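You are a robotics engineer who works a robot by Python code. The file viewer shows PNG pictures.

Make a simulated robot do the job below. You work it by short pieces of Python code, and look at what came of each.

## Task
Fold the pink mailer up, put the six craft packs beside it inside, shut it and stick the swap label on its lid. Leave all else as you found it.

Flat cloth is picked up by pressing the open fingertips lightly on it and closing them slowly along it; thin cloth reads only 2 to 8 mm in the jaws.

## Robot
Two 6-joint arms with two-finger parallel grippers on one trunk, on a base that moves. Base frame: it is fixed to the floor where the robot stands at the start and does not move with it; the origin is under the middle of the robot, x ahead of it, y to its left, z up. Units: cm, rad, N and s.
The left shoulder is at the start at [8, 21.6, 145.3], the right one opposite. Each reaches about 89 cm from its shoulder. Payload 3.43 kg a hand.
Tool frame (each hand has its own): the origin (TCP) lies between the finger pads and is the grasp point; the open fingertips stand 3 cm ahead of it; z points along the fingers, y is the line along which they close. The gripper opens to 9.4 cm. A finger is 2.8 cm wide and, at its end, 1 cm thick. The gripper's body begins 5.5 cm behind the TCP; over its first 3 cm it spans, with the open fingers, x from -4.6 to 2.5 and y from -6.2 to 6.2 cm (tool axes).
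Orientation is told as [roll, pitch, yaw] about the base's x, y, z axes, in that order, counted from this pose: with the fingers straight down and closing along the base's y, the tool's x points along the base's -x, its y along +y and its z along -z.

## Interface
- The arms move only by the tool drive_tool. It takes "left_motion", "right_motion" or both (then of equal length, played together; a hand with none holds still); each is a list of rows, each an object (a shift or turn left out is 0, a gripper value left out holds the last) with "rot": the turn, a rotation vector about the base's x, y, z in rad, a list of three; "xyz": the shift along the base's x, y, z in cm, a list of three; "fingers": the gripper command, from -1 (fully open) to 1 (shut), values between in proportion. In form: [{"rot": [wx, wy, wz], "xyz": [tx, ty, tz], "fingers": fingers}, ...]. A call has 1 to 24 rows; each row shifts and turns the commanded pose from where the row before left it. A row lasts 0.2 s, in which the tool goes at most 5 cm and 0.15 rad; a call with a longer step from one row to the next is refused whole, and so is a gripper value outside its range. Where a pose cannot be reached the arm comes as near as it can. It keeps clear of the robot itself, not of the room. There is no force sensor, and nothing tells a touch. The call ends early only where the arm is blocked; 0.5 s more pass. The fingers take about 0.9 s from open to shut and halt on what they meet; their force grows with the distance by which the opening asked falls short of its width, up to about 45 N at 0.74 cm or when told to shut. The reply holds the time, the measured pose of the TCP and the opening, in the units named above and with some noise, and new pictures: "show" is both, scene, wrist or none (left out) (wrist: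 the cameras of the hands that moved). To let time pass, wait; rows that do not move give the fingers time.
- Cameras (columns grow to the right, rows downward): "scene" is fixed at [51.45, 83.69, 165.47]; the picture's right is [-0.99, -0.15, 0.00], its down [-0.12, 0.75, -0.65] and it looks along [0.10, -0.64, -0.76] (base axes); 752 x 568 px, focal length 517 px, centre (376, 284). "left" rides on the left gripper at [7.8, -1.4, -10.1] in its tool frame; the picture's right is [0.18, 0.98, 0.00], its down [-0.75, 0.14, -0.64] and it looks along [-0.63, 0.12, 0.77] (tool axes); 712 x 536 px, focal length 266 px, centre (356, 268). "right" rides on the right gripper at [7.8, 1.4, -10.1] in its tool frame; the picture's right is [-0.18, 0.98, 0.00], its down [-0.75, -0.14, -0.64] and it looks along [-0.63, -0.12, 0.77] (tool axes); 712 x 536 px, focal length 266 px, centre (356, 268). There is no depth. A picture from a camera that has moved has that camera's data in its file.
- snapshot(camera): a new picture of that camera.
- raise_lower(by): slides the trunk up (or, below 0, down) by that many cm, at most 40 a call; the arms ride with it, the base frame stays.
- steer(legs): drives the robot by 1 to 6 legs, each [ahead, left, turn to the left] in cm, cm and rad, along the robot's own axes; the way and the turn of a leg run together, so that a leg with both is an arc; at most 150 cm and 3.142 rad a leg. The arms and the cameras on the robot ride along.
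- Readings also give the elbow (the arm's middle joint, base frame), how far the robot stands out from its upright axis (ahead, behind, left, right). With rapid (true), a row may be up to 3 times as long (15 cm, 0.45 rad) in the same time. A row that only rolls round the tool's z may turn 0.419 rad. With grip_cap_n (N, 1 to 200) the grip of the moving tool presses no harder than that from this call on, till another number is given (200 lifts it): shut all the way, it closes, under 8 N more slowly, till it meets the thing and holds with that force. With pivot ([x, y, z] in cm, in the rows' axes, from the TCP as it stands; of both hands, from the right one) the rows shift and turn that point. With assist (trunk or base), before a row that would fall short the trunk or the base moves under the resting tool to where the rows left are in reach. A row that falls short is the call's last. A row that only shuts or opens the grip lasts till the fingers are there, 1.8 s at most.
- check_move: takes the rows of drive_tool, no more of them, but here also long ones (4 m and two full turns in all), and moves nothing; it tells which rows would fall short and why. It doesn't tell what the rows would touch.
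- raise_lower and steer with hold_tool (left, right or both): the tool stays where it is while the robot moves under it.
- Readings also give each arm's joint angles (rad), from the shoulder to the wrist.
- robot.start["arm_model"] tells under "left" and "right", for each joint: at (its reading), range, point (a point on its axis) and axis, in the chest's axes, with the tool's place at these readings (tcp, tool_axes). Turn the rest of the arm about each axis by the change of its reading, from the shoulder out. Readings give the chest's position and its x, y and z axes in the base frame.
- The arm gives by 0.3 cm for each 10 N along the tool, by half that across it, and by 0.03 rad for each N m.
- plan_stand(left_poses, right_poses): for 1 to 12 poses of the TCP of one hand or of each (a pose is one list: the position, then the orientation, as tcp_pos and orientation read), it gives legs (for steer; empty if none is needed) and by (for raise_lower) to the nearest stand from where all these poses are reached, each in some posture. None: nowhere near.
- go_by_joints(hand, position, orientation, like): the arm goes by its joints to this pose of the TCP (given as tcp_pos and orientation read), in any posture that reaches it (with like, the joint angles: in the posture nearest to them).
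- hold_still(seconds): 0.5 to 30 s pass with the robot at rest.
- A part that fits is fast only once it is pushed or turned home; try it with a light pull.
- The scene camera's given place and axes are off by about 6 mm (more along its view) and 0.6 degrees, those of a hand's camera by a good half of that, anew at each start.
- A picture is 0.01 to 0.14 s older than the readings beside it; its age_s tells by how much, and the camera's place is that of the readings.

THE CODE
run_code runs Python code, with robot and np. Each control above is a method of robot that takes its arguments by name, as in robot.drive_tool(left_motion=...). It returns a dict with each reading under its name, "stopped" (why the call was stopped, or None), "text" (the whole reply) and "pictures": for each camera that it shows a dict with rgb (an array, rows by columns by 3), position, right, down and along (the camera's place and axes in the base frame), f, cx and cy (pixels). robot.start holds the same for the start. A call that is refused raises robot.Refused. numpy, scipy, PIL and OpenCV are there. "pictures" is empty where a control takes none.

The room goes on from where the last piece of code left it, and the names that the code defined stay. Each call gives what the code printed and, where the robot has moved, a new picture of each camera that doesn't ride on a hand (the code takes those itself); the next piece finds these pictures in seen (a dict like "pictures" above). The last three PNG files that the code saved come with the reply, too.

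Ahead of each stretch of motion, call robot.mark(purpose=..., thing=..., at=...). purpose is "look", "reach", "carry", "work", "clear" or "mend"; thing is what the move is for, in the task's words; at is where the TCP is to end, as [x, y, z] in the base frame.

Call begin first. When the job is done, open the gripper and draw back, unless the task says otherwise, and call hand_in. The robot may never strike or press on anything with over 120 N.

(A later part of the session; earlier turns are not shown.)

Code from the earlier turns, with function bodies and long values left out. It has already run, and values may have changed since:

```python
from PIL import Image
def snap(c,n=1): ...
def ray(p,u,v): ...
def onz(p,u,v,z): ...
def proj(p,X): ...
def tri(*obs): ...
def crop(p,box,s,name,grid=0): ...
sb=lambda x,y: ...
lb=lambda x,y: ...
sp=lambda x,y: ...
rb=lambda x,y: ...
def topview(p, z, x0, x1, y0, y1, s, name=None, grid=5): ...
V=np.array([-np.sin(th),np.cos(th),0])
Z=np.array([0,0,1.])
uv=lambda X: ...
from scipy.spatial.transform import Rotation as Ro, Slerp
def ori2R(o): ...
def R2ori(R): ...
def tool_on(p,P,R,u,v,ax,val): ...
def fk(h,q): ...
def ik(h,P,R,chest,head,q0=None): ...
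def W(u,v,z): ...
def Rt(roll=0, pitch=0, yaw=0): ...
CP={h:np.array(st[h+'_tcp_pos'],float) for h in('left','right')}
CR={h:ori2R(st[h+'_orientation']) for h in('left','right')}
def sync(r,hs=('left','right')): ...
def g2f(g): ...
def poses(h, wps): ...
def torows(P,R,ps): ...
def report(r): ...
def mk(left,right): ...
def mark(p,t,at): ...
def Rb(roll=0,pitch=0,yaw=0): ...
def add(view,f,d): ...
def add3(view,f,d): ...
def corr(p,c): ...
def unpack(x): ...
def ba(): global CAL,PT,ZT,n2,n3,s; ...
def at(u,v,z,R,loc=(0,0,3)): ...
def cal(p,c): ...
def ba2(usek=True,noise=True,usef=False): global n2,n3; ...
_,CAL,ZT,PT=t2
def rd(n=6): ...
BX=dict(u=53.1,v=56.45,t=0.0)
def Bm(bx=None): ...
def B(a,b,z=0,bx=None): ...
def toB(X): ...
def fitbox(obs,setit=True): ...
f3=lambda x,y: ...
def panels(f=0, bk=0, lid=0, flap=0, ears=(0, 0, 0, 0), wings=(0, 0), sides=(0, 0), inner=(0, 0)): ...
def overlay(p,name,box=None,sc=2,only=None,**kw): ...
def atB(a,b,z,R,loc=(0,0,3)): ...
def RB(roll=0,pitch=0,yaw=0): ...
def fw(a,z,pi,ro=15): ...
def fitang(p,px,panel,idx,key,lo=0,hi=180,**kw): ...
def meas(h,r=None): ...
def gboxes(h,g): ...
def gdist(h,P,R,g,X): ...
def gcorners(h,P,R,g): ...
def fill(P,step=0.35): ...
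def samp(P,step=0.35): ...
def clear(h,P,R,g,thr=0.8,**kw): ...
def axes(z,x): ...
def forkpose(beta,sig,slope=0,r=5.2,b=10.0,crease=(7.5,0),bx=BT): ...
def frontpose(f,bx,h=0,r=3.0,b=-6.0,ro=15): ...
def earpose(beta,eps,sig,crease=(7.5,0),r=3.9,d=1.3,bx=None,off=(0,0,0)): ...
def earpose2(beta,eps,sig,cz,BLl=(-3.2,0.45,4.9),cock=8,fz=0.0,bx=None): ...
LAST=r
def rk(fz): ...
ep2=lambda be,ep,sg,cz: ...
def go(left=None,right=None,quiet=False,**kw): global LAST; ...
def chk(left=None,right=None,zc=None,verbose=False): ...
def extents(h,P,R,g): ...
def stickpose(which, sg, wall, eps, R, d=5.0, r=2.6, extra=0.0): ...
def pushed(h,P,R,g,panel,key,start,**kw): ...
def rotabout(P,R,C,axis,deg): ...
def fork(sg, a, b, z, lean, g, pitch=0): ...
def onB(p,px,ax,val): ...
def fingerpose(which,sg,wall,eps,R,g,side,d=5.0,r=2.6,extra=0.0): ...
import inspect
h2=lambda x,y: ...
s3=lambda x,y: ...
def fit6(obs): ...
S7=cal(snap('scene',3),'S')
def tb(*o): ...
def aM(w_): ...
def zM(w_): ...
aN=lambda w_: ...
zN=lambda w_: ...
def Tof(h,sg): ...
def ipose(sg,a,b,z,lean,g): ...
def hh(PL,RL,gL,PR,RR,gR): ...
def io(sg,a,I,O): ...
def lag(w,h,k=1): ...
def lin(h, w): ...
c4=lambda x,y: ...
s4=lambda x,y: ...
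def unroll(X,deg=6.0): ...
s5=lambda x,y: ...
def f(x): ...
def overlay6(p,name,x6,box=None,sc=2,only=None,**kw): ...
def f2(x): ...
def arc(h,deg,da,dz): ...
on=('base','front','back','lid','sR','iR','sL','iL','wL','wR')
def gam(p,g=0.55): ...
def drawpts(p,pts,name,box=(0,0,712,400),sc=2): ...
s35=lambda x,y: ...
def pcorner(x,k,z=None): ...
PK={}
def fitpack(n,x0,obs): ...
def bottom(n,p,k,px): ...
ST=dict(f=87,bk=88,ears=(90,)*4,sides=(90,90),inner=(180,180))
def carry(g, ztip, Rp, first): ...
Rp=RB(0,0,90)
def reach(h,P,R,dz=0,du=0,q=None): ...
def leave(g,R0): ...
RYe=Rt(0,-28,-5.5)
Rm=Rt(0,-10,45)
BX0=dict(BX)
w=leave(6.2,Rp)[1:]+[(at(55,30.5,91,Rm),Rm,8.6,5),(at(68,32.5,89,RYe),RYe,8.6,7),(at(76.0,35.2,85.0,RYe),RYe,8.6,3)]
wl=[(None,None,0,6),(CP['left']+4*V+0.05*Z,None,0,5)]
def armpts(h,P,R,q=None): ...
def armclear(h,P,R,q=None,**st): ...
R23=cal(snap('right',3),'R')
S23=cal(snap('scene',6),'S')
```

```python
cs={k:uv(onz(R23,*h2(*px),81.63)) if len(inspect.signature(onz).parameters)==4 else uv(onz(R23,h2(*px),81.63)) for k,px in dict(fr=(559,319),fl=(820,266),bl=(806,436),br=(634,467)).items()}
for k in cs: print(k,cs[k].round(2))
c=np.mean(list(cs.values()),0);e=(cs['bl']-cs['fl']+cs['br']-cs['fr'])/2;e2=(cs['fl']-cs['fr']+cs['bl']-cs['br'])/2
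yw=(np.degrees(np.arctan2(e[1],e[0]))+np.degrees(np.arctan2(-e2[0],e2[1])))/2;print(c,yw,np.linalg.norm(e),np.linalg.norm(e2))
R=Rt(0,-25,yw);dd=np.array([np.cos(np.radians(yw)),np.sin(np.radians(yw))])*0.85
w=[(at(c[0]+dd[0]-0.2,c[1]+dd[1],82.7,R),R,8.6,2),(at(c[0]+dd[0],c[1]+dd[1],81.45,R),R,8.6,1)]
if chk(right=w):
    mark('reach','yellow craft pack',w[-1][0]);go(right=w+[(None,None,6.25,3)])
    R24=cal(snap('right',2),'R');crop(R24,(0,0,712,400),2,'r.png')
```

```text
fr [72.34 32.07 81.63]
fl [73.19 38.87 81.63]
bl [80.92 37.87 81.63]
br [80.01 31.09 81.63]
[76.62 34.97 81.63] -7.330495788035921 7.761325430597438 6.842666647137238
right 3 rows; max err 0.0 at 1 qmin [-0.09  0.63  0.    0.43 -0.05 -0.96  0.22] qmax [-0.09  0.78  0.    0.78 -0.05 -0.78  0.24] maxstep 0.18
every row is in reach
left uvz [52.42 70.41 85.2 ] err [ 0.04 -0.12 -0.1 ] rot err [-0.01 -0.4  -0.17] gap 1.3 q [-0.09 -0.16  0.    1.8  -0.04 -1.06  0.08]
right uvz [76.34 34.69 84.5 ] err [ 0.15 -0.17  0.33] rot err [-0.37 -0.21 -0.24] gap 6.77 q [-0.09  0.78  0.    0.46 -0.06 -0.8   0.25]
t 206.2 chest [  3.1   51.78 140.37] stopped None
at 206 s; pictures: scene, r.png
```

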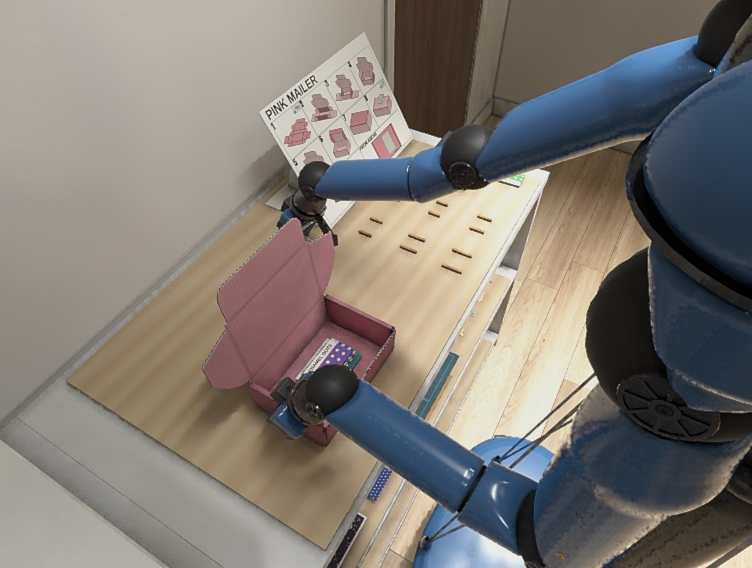

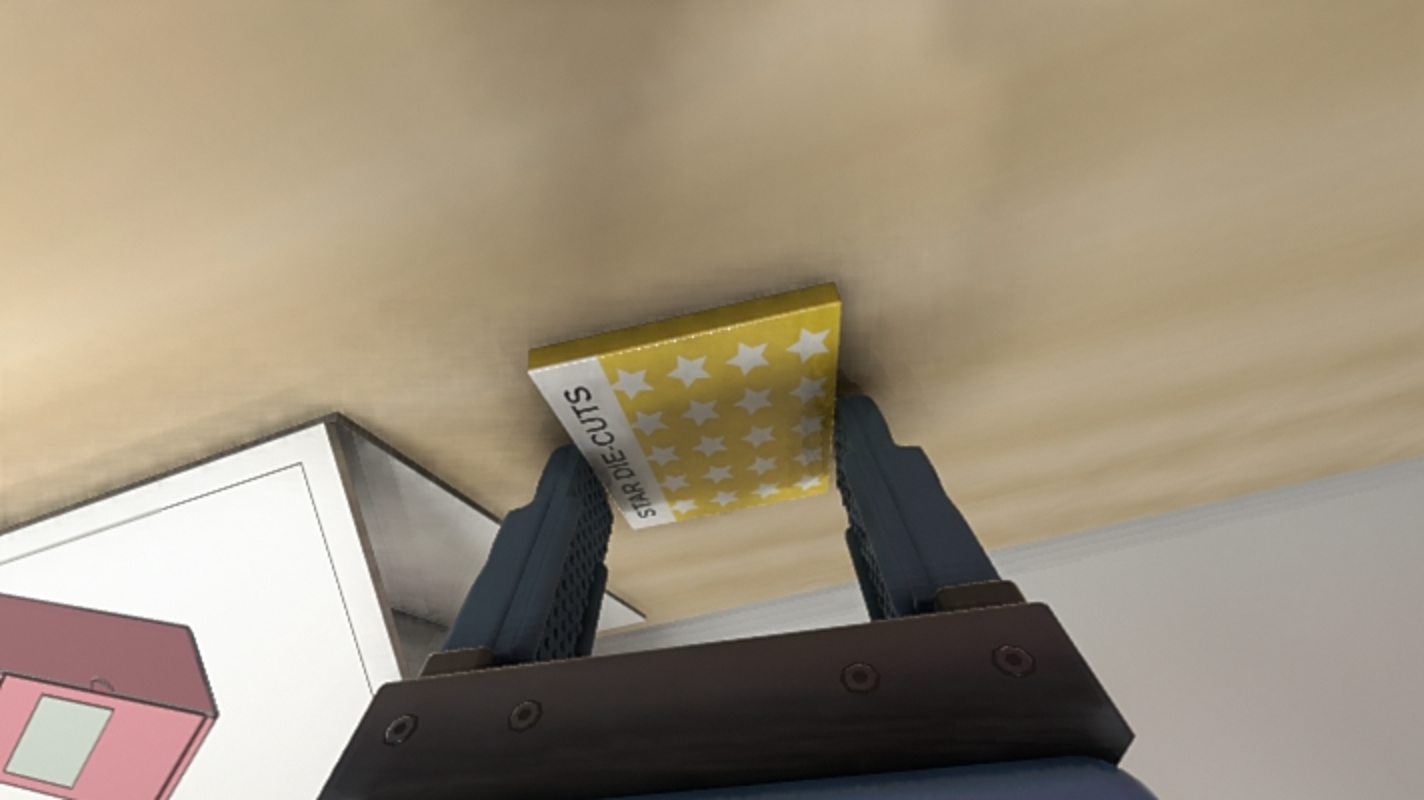

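```python
Ry=RB(0,-25,0);g=6.25
w=[(at(76.5,34.9,84,R),R,g,2),(at(66,34,89,R),R,g,4),(at(55,36,91.8,R),R,g,4),(atB(1.3,-14,11.0,Ry),Ry,g,3),(atB(1.5,-5,10.6,Ry),Ry,g,3),(atB(1.6,-1.9,7.8,Ry),Ry,g,2),(atB(1.6,-1.9,4.6,Ry),Ry,g,1),(atB(1.6,-1.9,3.65,Ry),Ry,g,1)]
for P,R_,g_ in poses('right',w): print(uv(P+R_@[0,0,3]).round(1),clear('right',P,R_,7.8,1.5,**ST),hh(CP['left'],CR['left'],1.3,P,R_,7.8))
if chk(right=w):
    mark('carry','yellow craft pack',w[-1][0]);go(right=w)
    R24=cal(snap('right',2),'R');crop(R24,(0,0,712,400),2,'r.png')
```

```text
[77.  34.9 82.7] [] 27.4
[76.5 34.9 84. ] [] 27.3
[73.9 34.7 85.2] [] 26.9
[71.2 34.4 86.5] [] 26.6
[68.6 34.2 87.8] [] 26.5
[66. 34. 89.] [] 26.6
[63.2 34.5 89.7] [] 25.9
[60.5 35.  90.4] [] 25.5
[57.7 35.5 91.1] [] 24.7
[55.  36.  91.8] [] 23.9
[54.1 39.2 91.9] [] 20.7
[53.1 42.5 92. ] [] 17.4
[52.2 45.7 92.1] [] 14.1
[52.3 48.7 91.9] [] 11.1
[52.4 51.7 91.8] [] 8.2
[52.5 54.7 91.7] [] 5.2
[52.6 56.2 90.3] [] 3.6
[52.7 57.8 88.9] [] 2.0
[52.7 57.8 85.7] [] 2.0
[52.7 57.8 84.7] [] 2.0
right 20 rows; max err 0.0 at 19 qmin [-0.72 -0.    0.    0.63 -0.29 -1.59  0.21] qmax [-0.09  0.7   0.    1.97 -0.04 -0.9   0.75] maxstep 0.26
every row is in reach
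left uvz [52.29 70.38 85.14] err [-0.09 -0.15 -0.16] rot err [-0.01 -0.4  -0.17] gap 1.3 q [-0.09 -0.16  0.    1.8  -0.05 -1.06  0.08]
right uvz [51.57 57.65 87.35] err [ 0.14 -0.14 -0.1 ] rot err [ 0.25 -0.22 -0.09] gap 6.77 q [-0.72  0.18  0.    1.53 -0.29 -1.38  0.75]
t 210.7 chest [  3.32  51.75 140.25] stopped None
at 211 s; pictures: scene, r.png
```

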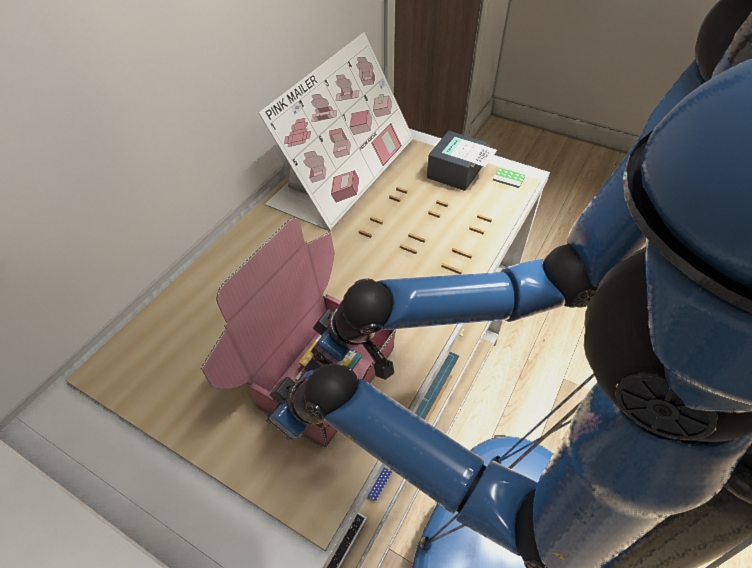

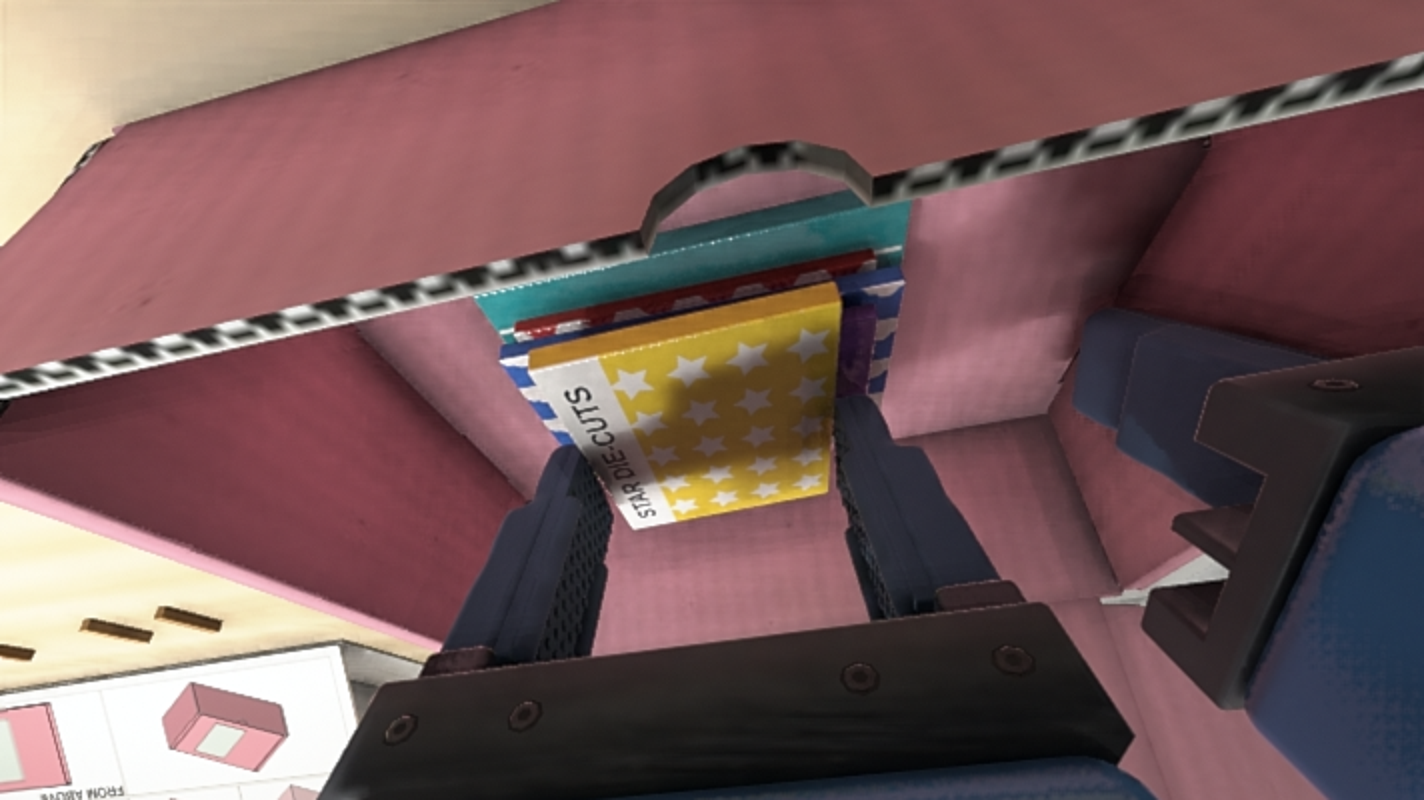

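```python
def oz(p,px,z): return uv(onz(p,*px,z)) if len(inspect.signature(onz).parameters)==4 else uv(onz(p,px,z))
def rect(p,pxs,z):
    cs={k:oz(p,px,z) for k,px in pxs.items()};c=np.mean(list(cs.values()),0);e=(cs['bl']-cs['fl']+cs['br']-cs['fr'])/2;e2=(cs['fl']-cs['fr']+cs['bl']-cs['br'])/2
    yw=(np.degrees(np.arctan2(e[1],e[0]))+np.degrees(np.arctan2(-e2[0],e2[1])))/2;print('centre',c.round(2),'yaw',round(yw,1),'size',np.linalg.norm(e).round(2),np.linalg.norm(e2).round(2));return c,yw
g16=lambda x,y:(480+x/16,155+y/16)
c,yw=rect(S7,dict(br=g16(312,203),fr=g16(724,322),fl=g16(636,503),bl=g16(210,372)),81.55)
RG=Rt(0,0,yw)
w=[(atB(0.6,-2.4,8.6,Ry),Ry,7.9,2),(atB(0,-6.5,10.8,Ry),Ry,7.9,2),(atB(-2,-16,10.8,Ry),Ry,7.9,2),(at(41.5,4,90,RG),RG,7.4,9),(at(c[0]-0.3,c[1],85.0,RG),RG,7.4,4)]
for P,R_,g_ in poses('right',w): print(uv(P+R_@[0,0,3]).round(1),clear('right',P,R_,g_,1.2,**ST),hh(CP['left'],CR['left'],1.3,P,R_,g_))
print({k:uv(PT[k]).round(1) for k in('lab_fl','lab_br')})
ok=chk(right=w)
```

```text
centre [ 42.81 -11.97  81.55] yaw 2.7 size 6.95 4.96
[52.2 57.5 87.2] [] 2.2
[51.7 57.3 89.7] [] 2.4
[51.3 55.2 90.8] [] 4.5
[51.  53.2 91.9] [] 6.7
[49.9 48.5 91.9] [] 11.4
[48.8 43.7 91.9] [] 16.2
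[48.  39.3 91.6] [] 20.8
[47.2 34.9 91.4] [] 25.2
[46.4 30.5 91.2] [] 29.6
[45.6 26.1 91. ] [] 34.1
[44.8 21.7 90.8] [] 38.5
[44.  17.3 90.6] [] 42.9
[43.1 12.8 90.4] [] 47.3
[42.3  8.4 90.2] [] 51.7
[41.5  4.  90. ] [] 56.1
[41.8  0.  88.8] [] 60.0
[42.  -4.  87.5] [] 64.0
[42.3 -8.  86.2] [] 68.0
[ 42.5 -12.   85. ] [] 71.9
{'lab_fl': array([47.3, -3.9, 88.4]), 'lab_br': array([ 58.8, -11.7,  88.3])}
right 19 rows; max err 0.0 at 18 qmin [-0.73 -0.16  0.    1.14 -0.29 -1.96 -0.98] qmax [ 0.93  0.5   0.    2.15  0.06 -1.47  0.73] maxstep 0.21
every row is in reach
at 211 s; pictures: scene
```

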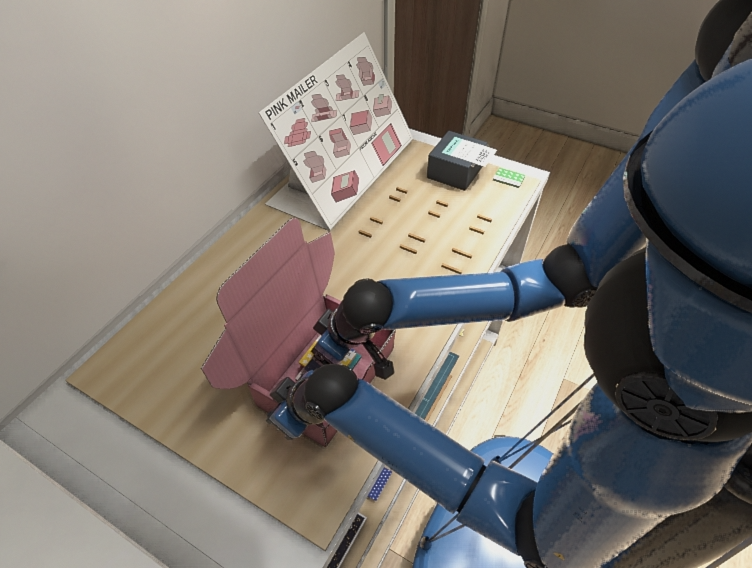

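```python
RG=Rt(0,-6,yw)
w=[(atB(0.6,-2.4,8.6,Ry),Ry,7.9,2),(atB(0,-6.5,10.8,Ry),Ry,7.9,2),(atB(-2,-16,10.8,Ry),Ry,7.9,2),(at(41.5,4,90,RG),RG,7.2,9),(at(c[0]-0.5,c[1]+0.3,85.0,RG),RG,7.2,4)]
mark('clear','yellow craft pack',CP['right']);go(right=[(None,None,7.9,1)],quiet=True)
mark('reach','green craft pack',w[-1][0]);go(right=w)
R25=cal(snap('right',3),'R');crop(R25,(0,0,712,536),2,'r.png')
```

```text
left uvz [52.28 70.35 85.14] err [-0.1  -0.19 -0.16] rot err [-0.01 -0.4  -0.17] gap 1.3 q [-0.09 -0.16  0.    1.8  -0.05 -1.06  0.08]
right uvz [ 41.87 -11.88  87.92] err [-0.13 -0.2  -0.06] rot err [ 0.4  -0.   -0.16] gap 7.17 q [ 0.97  0.44  0.    1.22  0.09 -1.61 -1.01]
t 215.8 chest [  3.31  51.73 140.25] stopped None
at 216 s; pictures: scene, r.png
```

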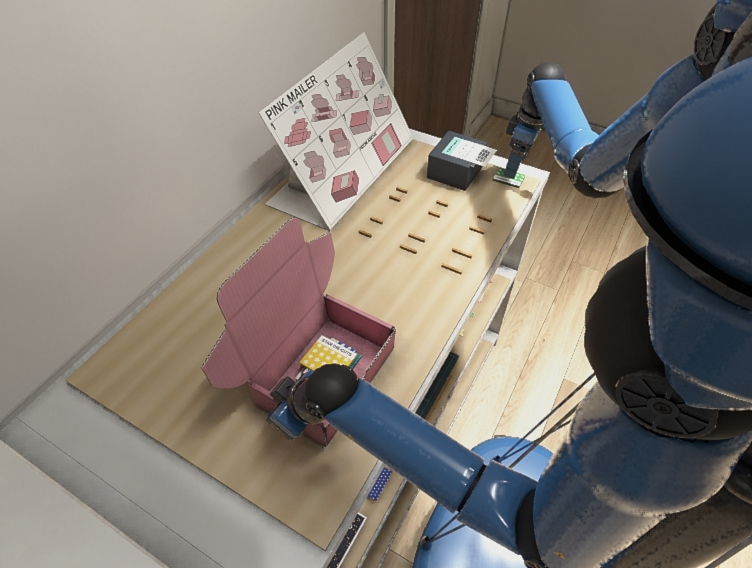

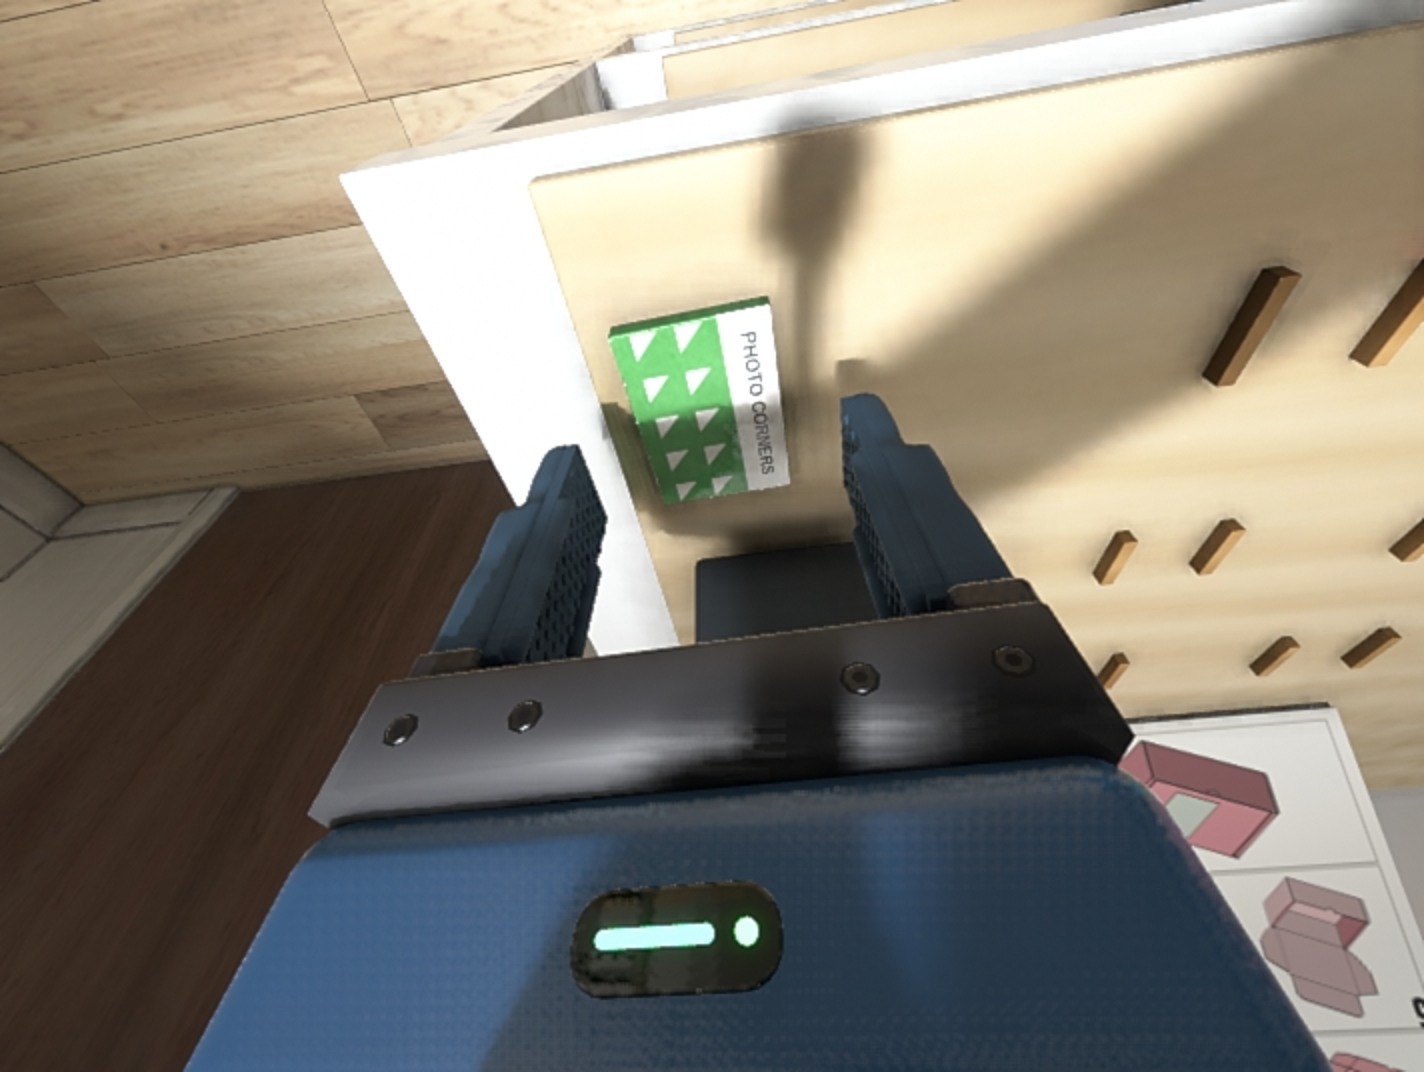

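```python
c,yw=rect(R25,dict(fr=h2(609,338),fl=h2(770,304),bl=h2(791,485),br=h2(666,504)),81.6)
R=Rt(0,-4,yw)
w=[(at(c[0],c[1],82.4,R),R,7.2,1),(at(c[0]+0.05,c[1],81.12,R),R,7.2,1)]
if chk(right=w):
    mark('reach','green craft pack',w[-1][0]);go(right=w+[(None,None,4.3,3)])
    R26=cal(snap('right',2),'R');crop(R26,(0,0,712,400),2,'r.png')
```

```text
centre [ 42.92 -11.97  81.6 ] yaw 3.2 size 6.97 4.93
right 2 rows; max err 0.0 at 0 qmin [ 0.95  0.48  0.    1.03  0.06 -1.52 -1.01] qmax [ 0.95  0.49  0.    1.08  0.06 -1.48 -1.01] maxstep 0.05
every row is in reach
left uvz [52.28 70.37 85.14] err [-0.1  -0.16 -0.16] rot err [-0.01 -0.4  -0.17] gap 1.3 q [-0.09 -0.16  0.    1.8  -0.05 -1.06  0.08]
right uvz [ 42.78 -11.89  84.  ] err [ 0.02  0.08 -0.11] rot err [ 0.22 -0.   -0.13] gap 4.8 q [ 0.95  0.49  0.    1.02  0.06 -1.48 -1.01]
t 218.0 chest [  3.3   51.72 140.25] stopped None
at 218 s; pictures: scene, r.png
```

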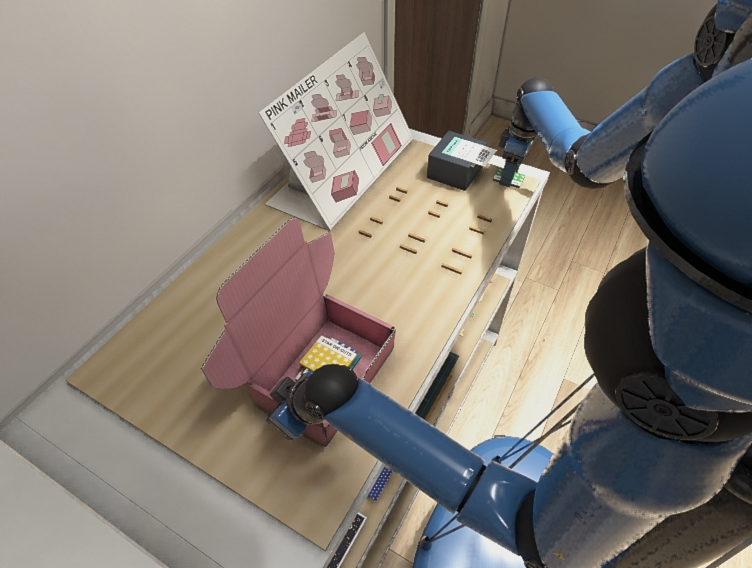

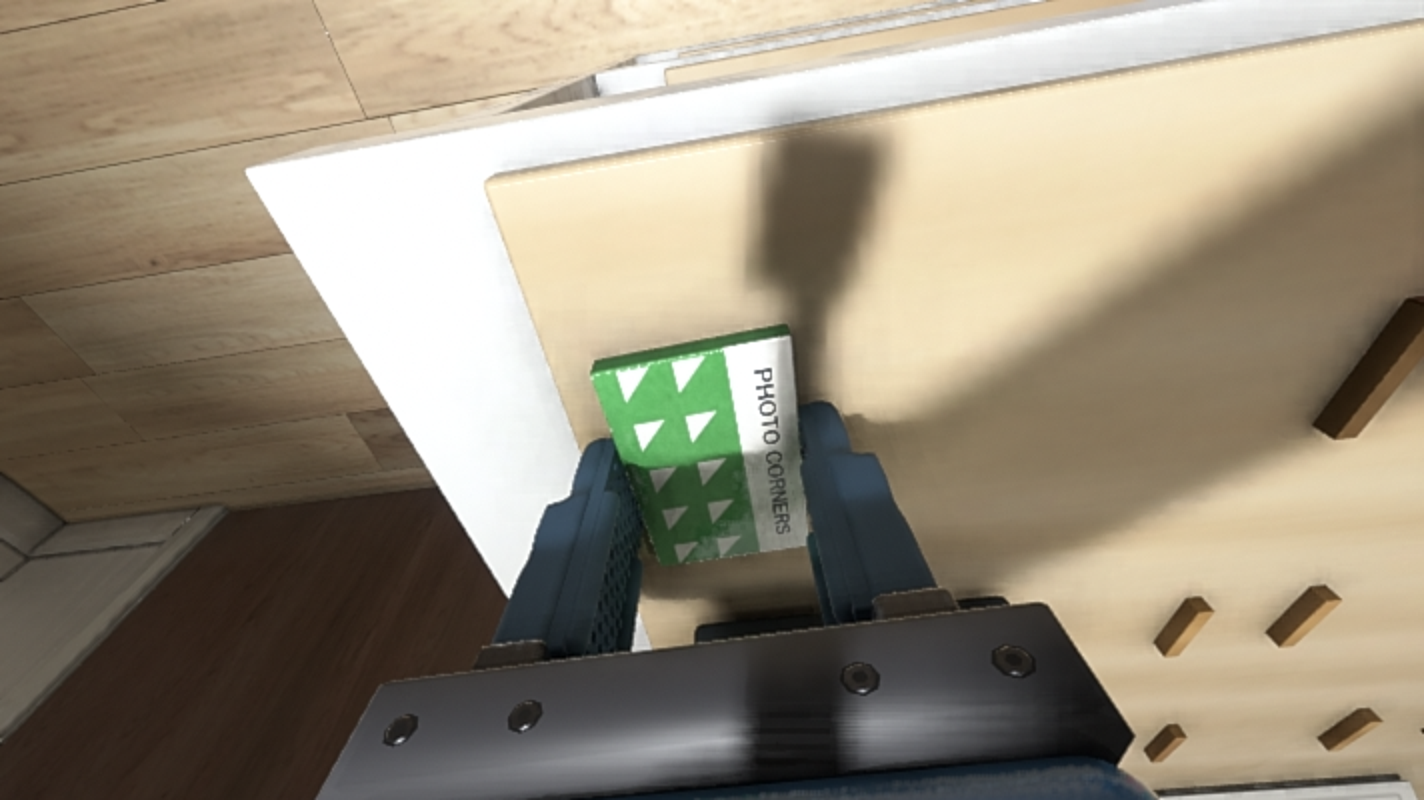

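```python
def lidT(e,ah=7.5,zh=7.33):
    # columns: rho (along the lid), b, d (inside normal); origin on the hinge. box frame
    c,s_=np.cos(np.radians(e)),np.sin(np.radians(e));return np.array([ah,0,zh]),np.array([-c,0,s_]),np.array([-s_,0,-c])
def toolR(x,z):
    z=z/np.linalg.norm(z);x=x-z*(x@z);x/=np.linalg.norm(x);return Bm()[1]@np.c_[x,np.cross(z,x),z]
def flappose(e,fl,camup,s=3.4,b=-6.2,ah=7.5,off=0.1):
    o,rho,d=lidT(e,ah);f=np.radians(fl);sd=rho*np.cos(f)+d*np.sin(f);n=d*np.cos(f)-rho*np.sin(f)
    R=toolR(sd if camup else -sd,np.array([0,1.,0]));tip=o+14.5*rho+s*sd-off*n+np.array([0,b,0]);return atB(*tip,R),R
def wingpose(sg,e,wg,al=35,rho0=6.6,d0=2.9,back=0,ah=7.5,off=0.1):
    o,rho,d=lidT(e,ah);w_=np.radians(wg);bh=np.array([0,sg*1.,0]);wd=bh*np.cos(w_)+d*np.sin(w_);n=d*np.cos(w_)-bh*np.sin(w_)
    a_=np.radians(al);ax=rho*np.cos(a_)+wd*np.sin(a_);x=wd*np.cos(a_)-rho*np.sin(a_)
    R=toolR(x,-ax);tip=o+10.4*bh+rho0*rho+d0*wd-off*n+back*ax;return atB(*tip,R),R
BXs=dict(BX)
def track(h,ps,q=None,dz=0):
    ch=np.array(LAST['chest position'],float)+[0,0,dz];hd=LAST['robot x, y, heading'][2];q=LAST[h+'_joint angles'] if q is None else q;Rc=Ro.from_euler('z',hd).as_matrix()
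    for n,(P,R) in ps:
        q,e=ik(h,P,R,ch,hd,q);el=uv(ch+Rc@fk(h,q)[2][3]);print('  ',h[0],n,q.round(2),round(e,1),'elbow',el.round(0),'wrist',uv(P-20.5*R[:,2]).round(0))
    return q
for (u,v) in [(58,57)]:
    BX.update(u=u,v=v)
    for cu in(0,1):
        print('camup',cu);track('right',[(fl,flappose(90,fl,cu)) for fl in(0,30,60,90)],q=[0,0.5,0,1.3,1.4,-1.5,-1.5 if not cu else 1.5])
    for h,sg in(('right',-1),('left',1)):
        track(h,[((e,wg),wingpose(sg,e,wg)) for e,wg in[(90,0),(90,30),(90,60),(88,93),(75,93),(62,93),(50,93)]],q=[0,0.3,0,1.5,0,-1.7,1.3*sg])
BX.update(BXs)
```

```text
camup 0
   r 0 [ 0.05  0.56  0.    0.97  1.57 -1.61 -1.62] 0.0 elbow [ 34.  29. 111.] wrist [ 65.  27. 106.]
   r 30 [ 0.05  0.5   0.    1.06  1.57 -1.61 -2.11] 0.0 elbow [ 32.  29. 110.] wrist [ 63.  27. 106.]
   r 60 [ 0.05  0.46  0.    1.09  1.57 -1.61 -2.65] 0.0 elbow [ 30.  29. 109.] wrist [ 62.  27. 105.]
   r 90 [ 0.05  0.38  0.    1.23  1.51 -1.57 -3.  ] 2.9 elbow [ 28.  29. 108.] wrist [ 62.  27. 103.]
camup 1
   r 0 [ 0.05  0.56  0.    0.97  1.57 -1.61  1.52] 0.0 elbow [ 34.  29. 111.] wrist [ 65.  27. 106.]
   r 30 [ 0.05  0.5   0.    1.06  1.57 -1.61  1.03] 0.0 elbow [ 32.  29. 110.] wrist [ 63.  27. 106.]
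   r 60 [ 0.05  0.46  0.    1.08  1.57 -1.61  0.49] 0.0 elbow [ 30.  29. 109.] wrist [ 62.  27. 105.]
   r 90 [ 0.05  0.45  0.    1.04  1.57 -1.61 -0.08] 0.0 elbow [ 30.  29. 109.] wrist [ 62.  27. 103.]
   r (90, 0) [-0.    0.55  0.    1.23  0.62 -1.73 -1.43] 0.0 elbow [ 33.  30. 111.] wrist [ 65.  30. 114.]
   r (90, 30) [-0.05  0.31  0.    1.61  0.5  -1.55 -0.89] 0.0 elbow [ 26.  31. 107.] wrist [ 57.  32. 114.]
   r (90, 60) [-0.21  0.18  0.    1.8   0.17 -1.39 -0.28] 0.0 elbow [ 21.  32. 105.] wrist [ 51.  38. 114.]
   r (88, 93) [-0.45  0.17  0.    1.78 -0.3  -1.38  0.48] 0.0 elbow [ 20.  34. 105.] wrist [ 48.  48. 114.]
   r (75, 93) [-0.51  0.02  0.    1.82 -0.48 -1.11  0.63] 0.0 elbow [ 15.  32. 104.] wrist [ 43.  48. 109.]
   r (62, 93) [-0.57 -0.08  0.    1.76 -0.78 -0.84  0.93] 0.0 elbow [ 12.  31. 104.] wrist [ 39.  48. 104.]
   r (50, 93) [-0.62 -0.12  0.    1.62 -1.25 -0.68  1.4 ] 0.0 elbow [ 11.  30. 104.] wrist [36. 48. 98.]
   l (90, 0) [ 0.19  0.61  0.    1.12  0.62 -1.82 -1.65] 0.0 elbow [ 35.  78. 113.] wrist [ 66.  84. 114.]
   l (90, 30) [ 0.18  0.35  0.    1.54  0.58 -1.66 -1.12] 0.0 elbow [ 27.  76. 108.] wrist [ 58.  82. 114.]
   l (90, 60) [ 0.07  0.17  0.    1.8   0.34 -1.46 -0.56] 0.0 elbow [ 21.  74. 105.] wrist [ 52.  76. 114.]
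   l (88, 93) [-0.17  0.09  0.    1.89 -0.12 -1.34  0.19] 0.0 elbow [ 18.  72. 105.] wrist [ 48.  67. 114.]
   l (75, 93) [-0.19 -0.08  0.    1.93 -0.2  -1.    0.26] 0.0 elbow [ 12.  73. 104.] wrist [ 43.  67. 109.]
   l (62, 93) [-0.22 -0.2   0.    1.87 -0.37 -0.62  0.44] 0.0 elbow [  8.  74. 104.] wrist [ 39.  67. 104.]
   l (50, 93) [-0.24 -0.25  0.    1.73 -0.95 -0.3   1.03] 0.0 elbow [  6.  75. 104.] wrist [37. 67. 98.]
at 218 s; pictures: none, as the robot has not moved
```

```python
R=CR['right'].copy();Rg=Ro.from_euler('z',BX['t']-yw,degrees=True).as_matrix()@R;g=4.3
w=[(at(42.2,-11.3,83.5,R),R,g,2),(at(41,-2,88,R),R,g,3),(atB(-2,-17,10.3,Rg),Rg,g,11),(atB(0.2,-5,10,Rg),Rg,g,3),(atB(0.6,-1.9,7.4,Rg),Rg,g,2),(atB(0.6,-1.9,4.4,Rg),Rg,g,1),(atB(0.6,-1.9,3.5,Rg),Rg,g,1)]
print([(clear('right',P,R_,6,1.2,**ST),hh(CP['left'],CR['left'],1.3,P,R_,6)) for P,R_,g_ in poses('right',w)][-7:])
if chk(right=w):
    mark('carry','green craft pack',w[-1][0]);go(right=w)
    R26=cal(snap('right',2),'R');crop(R26,(0,0,712,400),2,'r.png')
```

```text
[([], np.float64(13.5)), ([], np.float64(9.6)), ([], np.float64(5.9)), ([], np.float64(4.0)), ([], np.float64(2.3)), ([], np.float64(2.1)), ([], np.float64(2.1))]
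right 23 rows; max err 0.0 at 4 qmin [-0.62 -0.03  0.    1.1  -0.05 -1.95 -1.01] qmax [ 0.95  0.46  0.    2.02  0.06 -1.53  0.64] maxstep 0.18
every row is in reach
left uvz [52.3  70.39 85.14] err [-0.08 -0.15 -0.16] rot err [-0.01 -0.4  -0.17] gap 1.3 q [-0.09 -0.16  0.    1.8  -0.05 -1.06  0.08]
right uvz [51.55 57.83 87.59] err [0.06 0.03 0.02] rot err [-0.06  0.16  0.06] gap 4.82 q [-0.62  0.35  0.    1.36 -0.04 -1.65  0.64]
t 223.1 chest [  3.32  51.75 140.25] stopped None
at 223 s; pictures: scene, r.png
```

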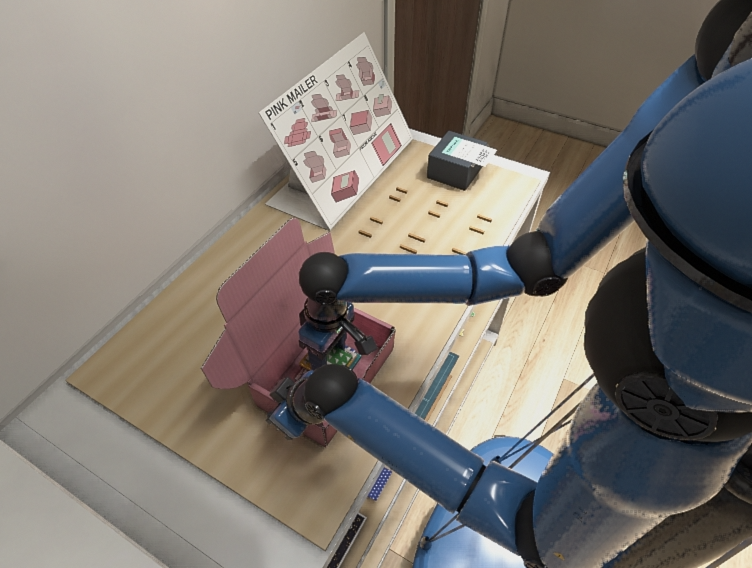

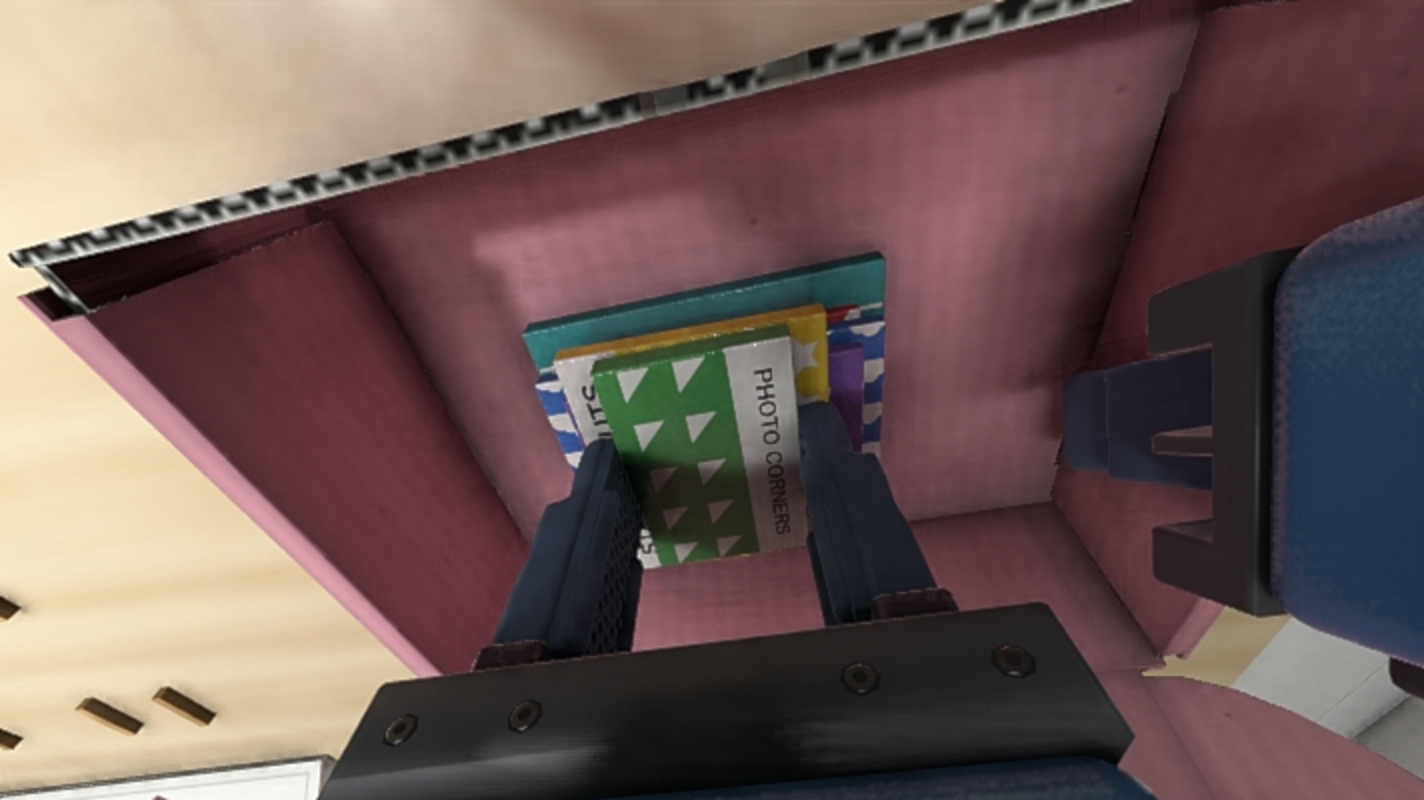

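```python
import inspect
pS=cal(snap('scene',3),'S');pL=cal(snap('left',2),'L');pR=cal(snap('right',2),'R')
Image.fromarray(pS['rgb']).resize((1504,1136),Image.BICUBIC).save('S.png')
Image.fromarray(pL['rgb']).resize((1424,1072),Image.BICUBIC).save('L.png')
Image.fromarray(pR['rgb']).resize((1424,1072),Image.BICUBIC).save('R.png')
print(LAST['text'])
```

```text
time: 223.1
left_tcp_pos: [74.05, 46.97, 85.14]
left_orientation: [0.0, -0.583, -0.387]
left_finger_gap: 1.3
left_joint angles: [-0.087, -0.157, 0.0, 1.796, -0.047, -1.059, 0.082]
left_elbow: [34.93, 65.48, 104.0]
right_tcp_pos: [68.85, 35.52, 87.59]
right_orientation: [-0.005, -0.067, -0.385]
right_finger_gap: 4.82
right_joint angles: [-0.623, 0.349, 0.0, 1.356, -0.044, -1.653, 0.635]
right_elbow: [36.56, 28.28, 107.77]
right joints allow a turn about the tool's z of: [2.269, -3.491]
trunk travel left (down, up): [-73.4, 10.6]
robot x, y, heading: [21.89, 46.97, -0.37]
stands out: [52.7, 38.2, 37.7, 36.5]
chest position: [21.64, 47.12, 140.25]
chest axes: [[0.9324, -0.3615, -0.0001], [0.3615, 0.9324, 0.0], [0.0001, 0.0, 1.0]]
at 223 s; pictures: S.png, L.png, R.png
```

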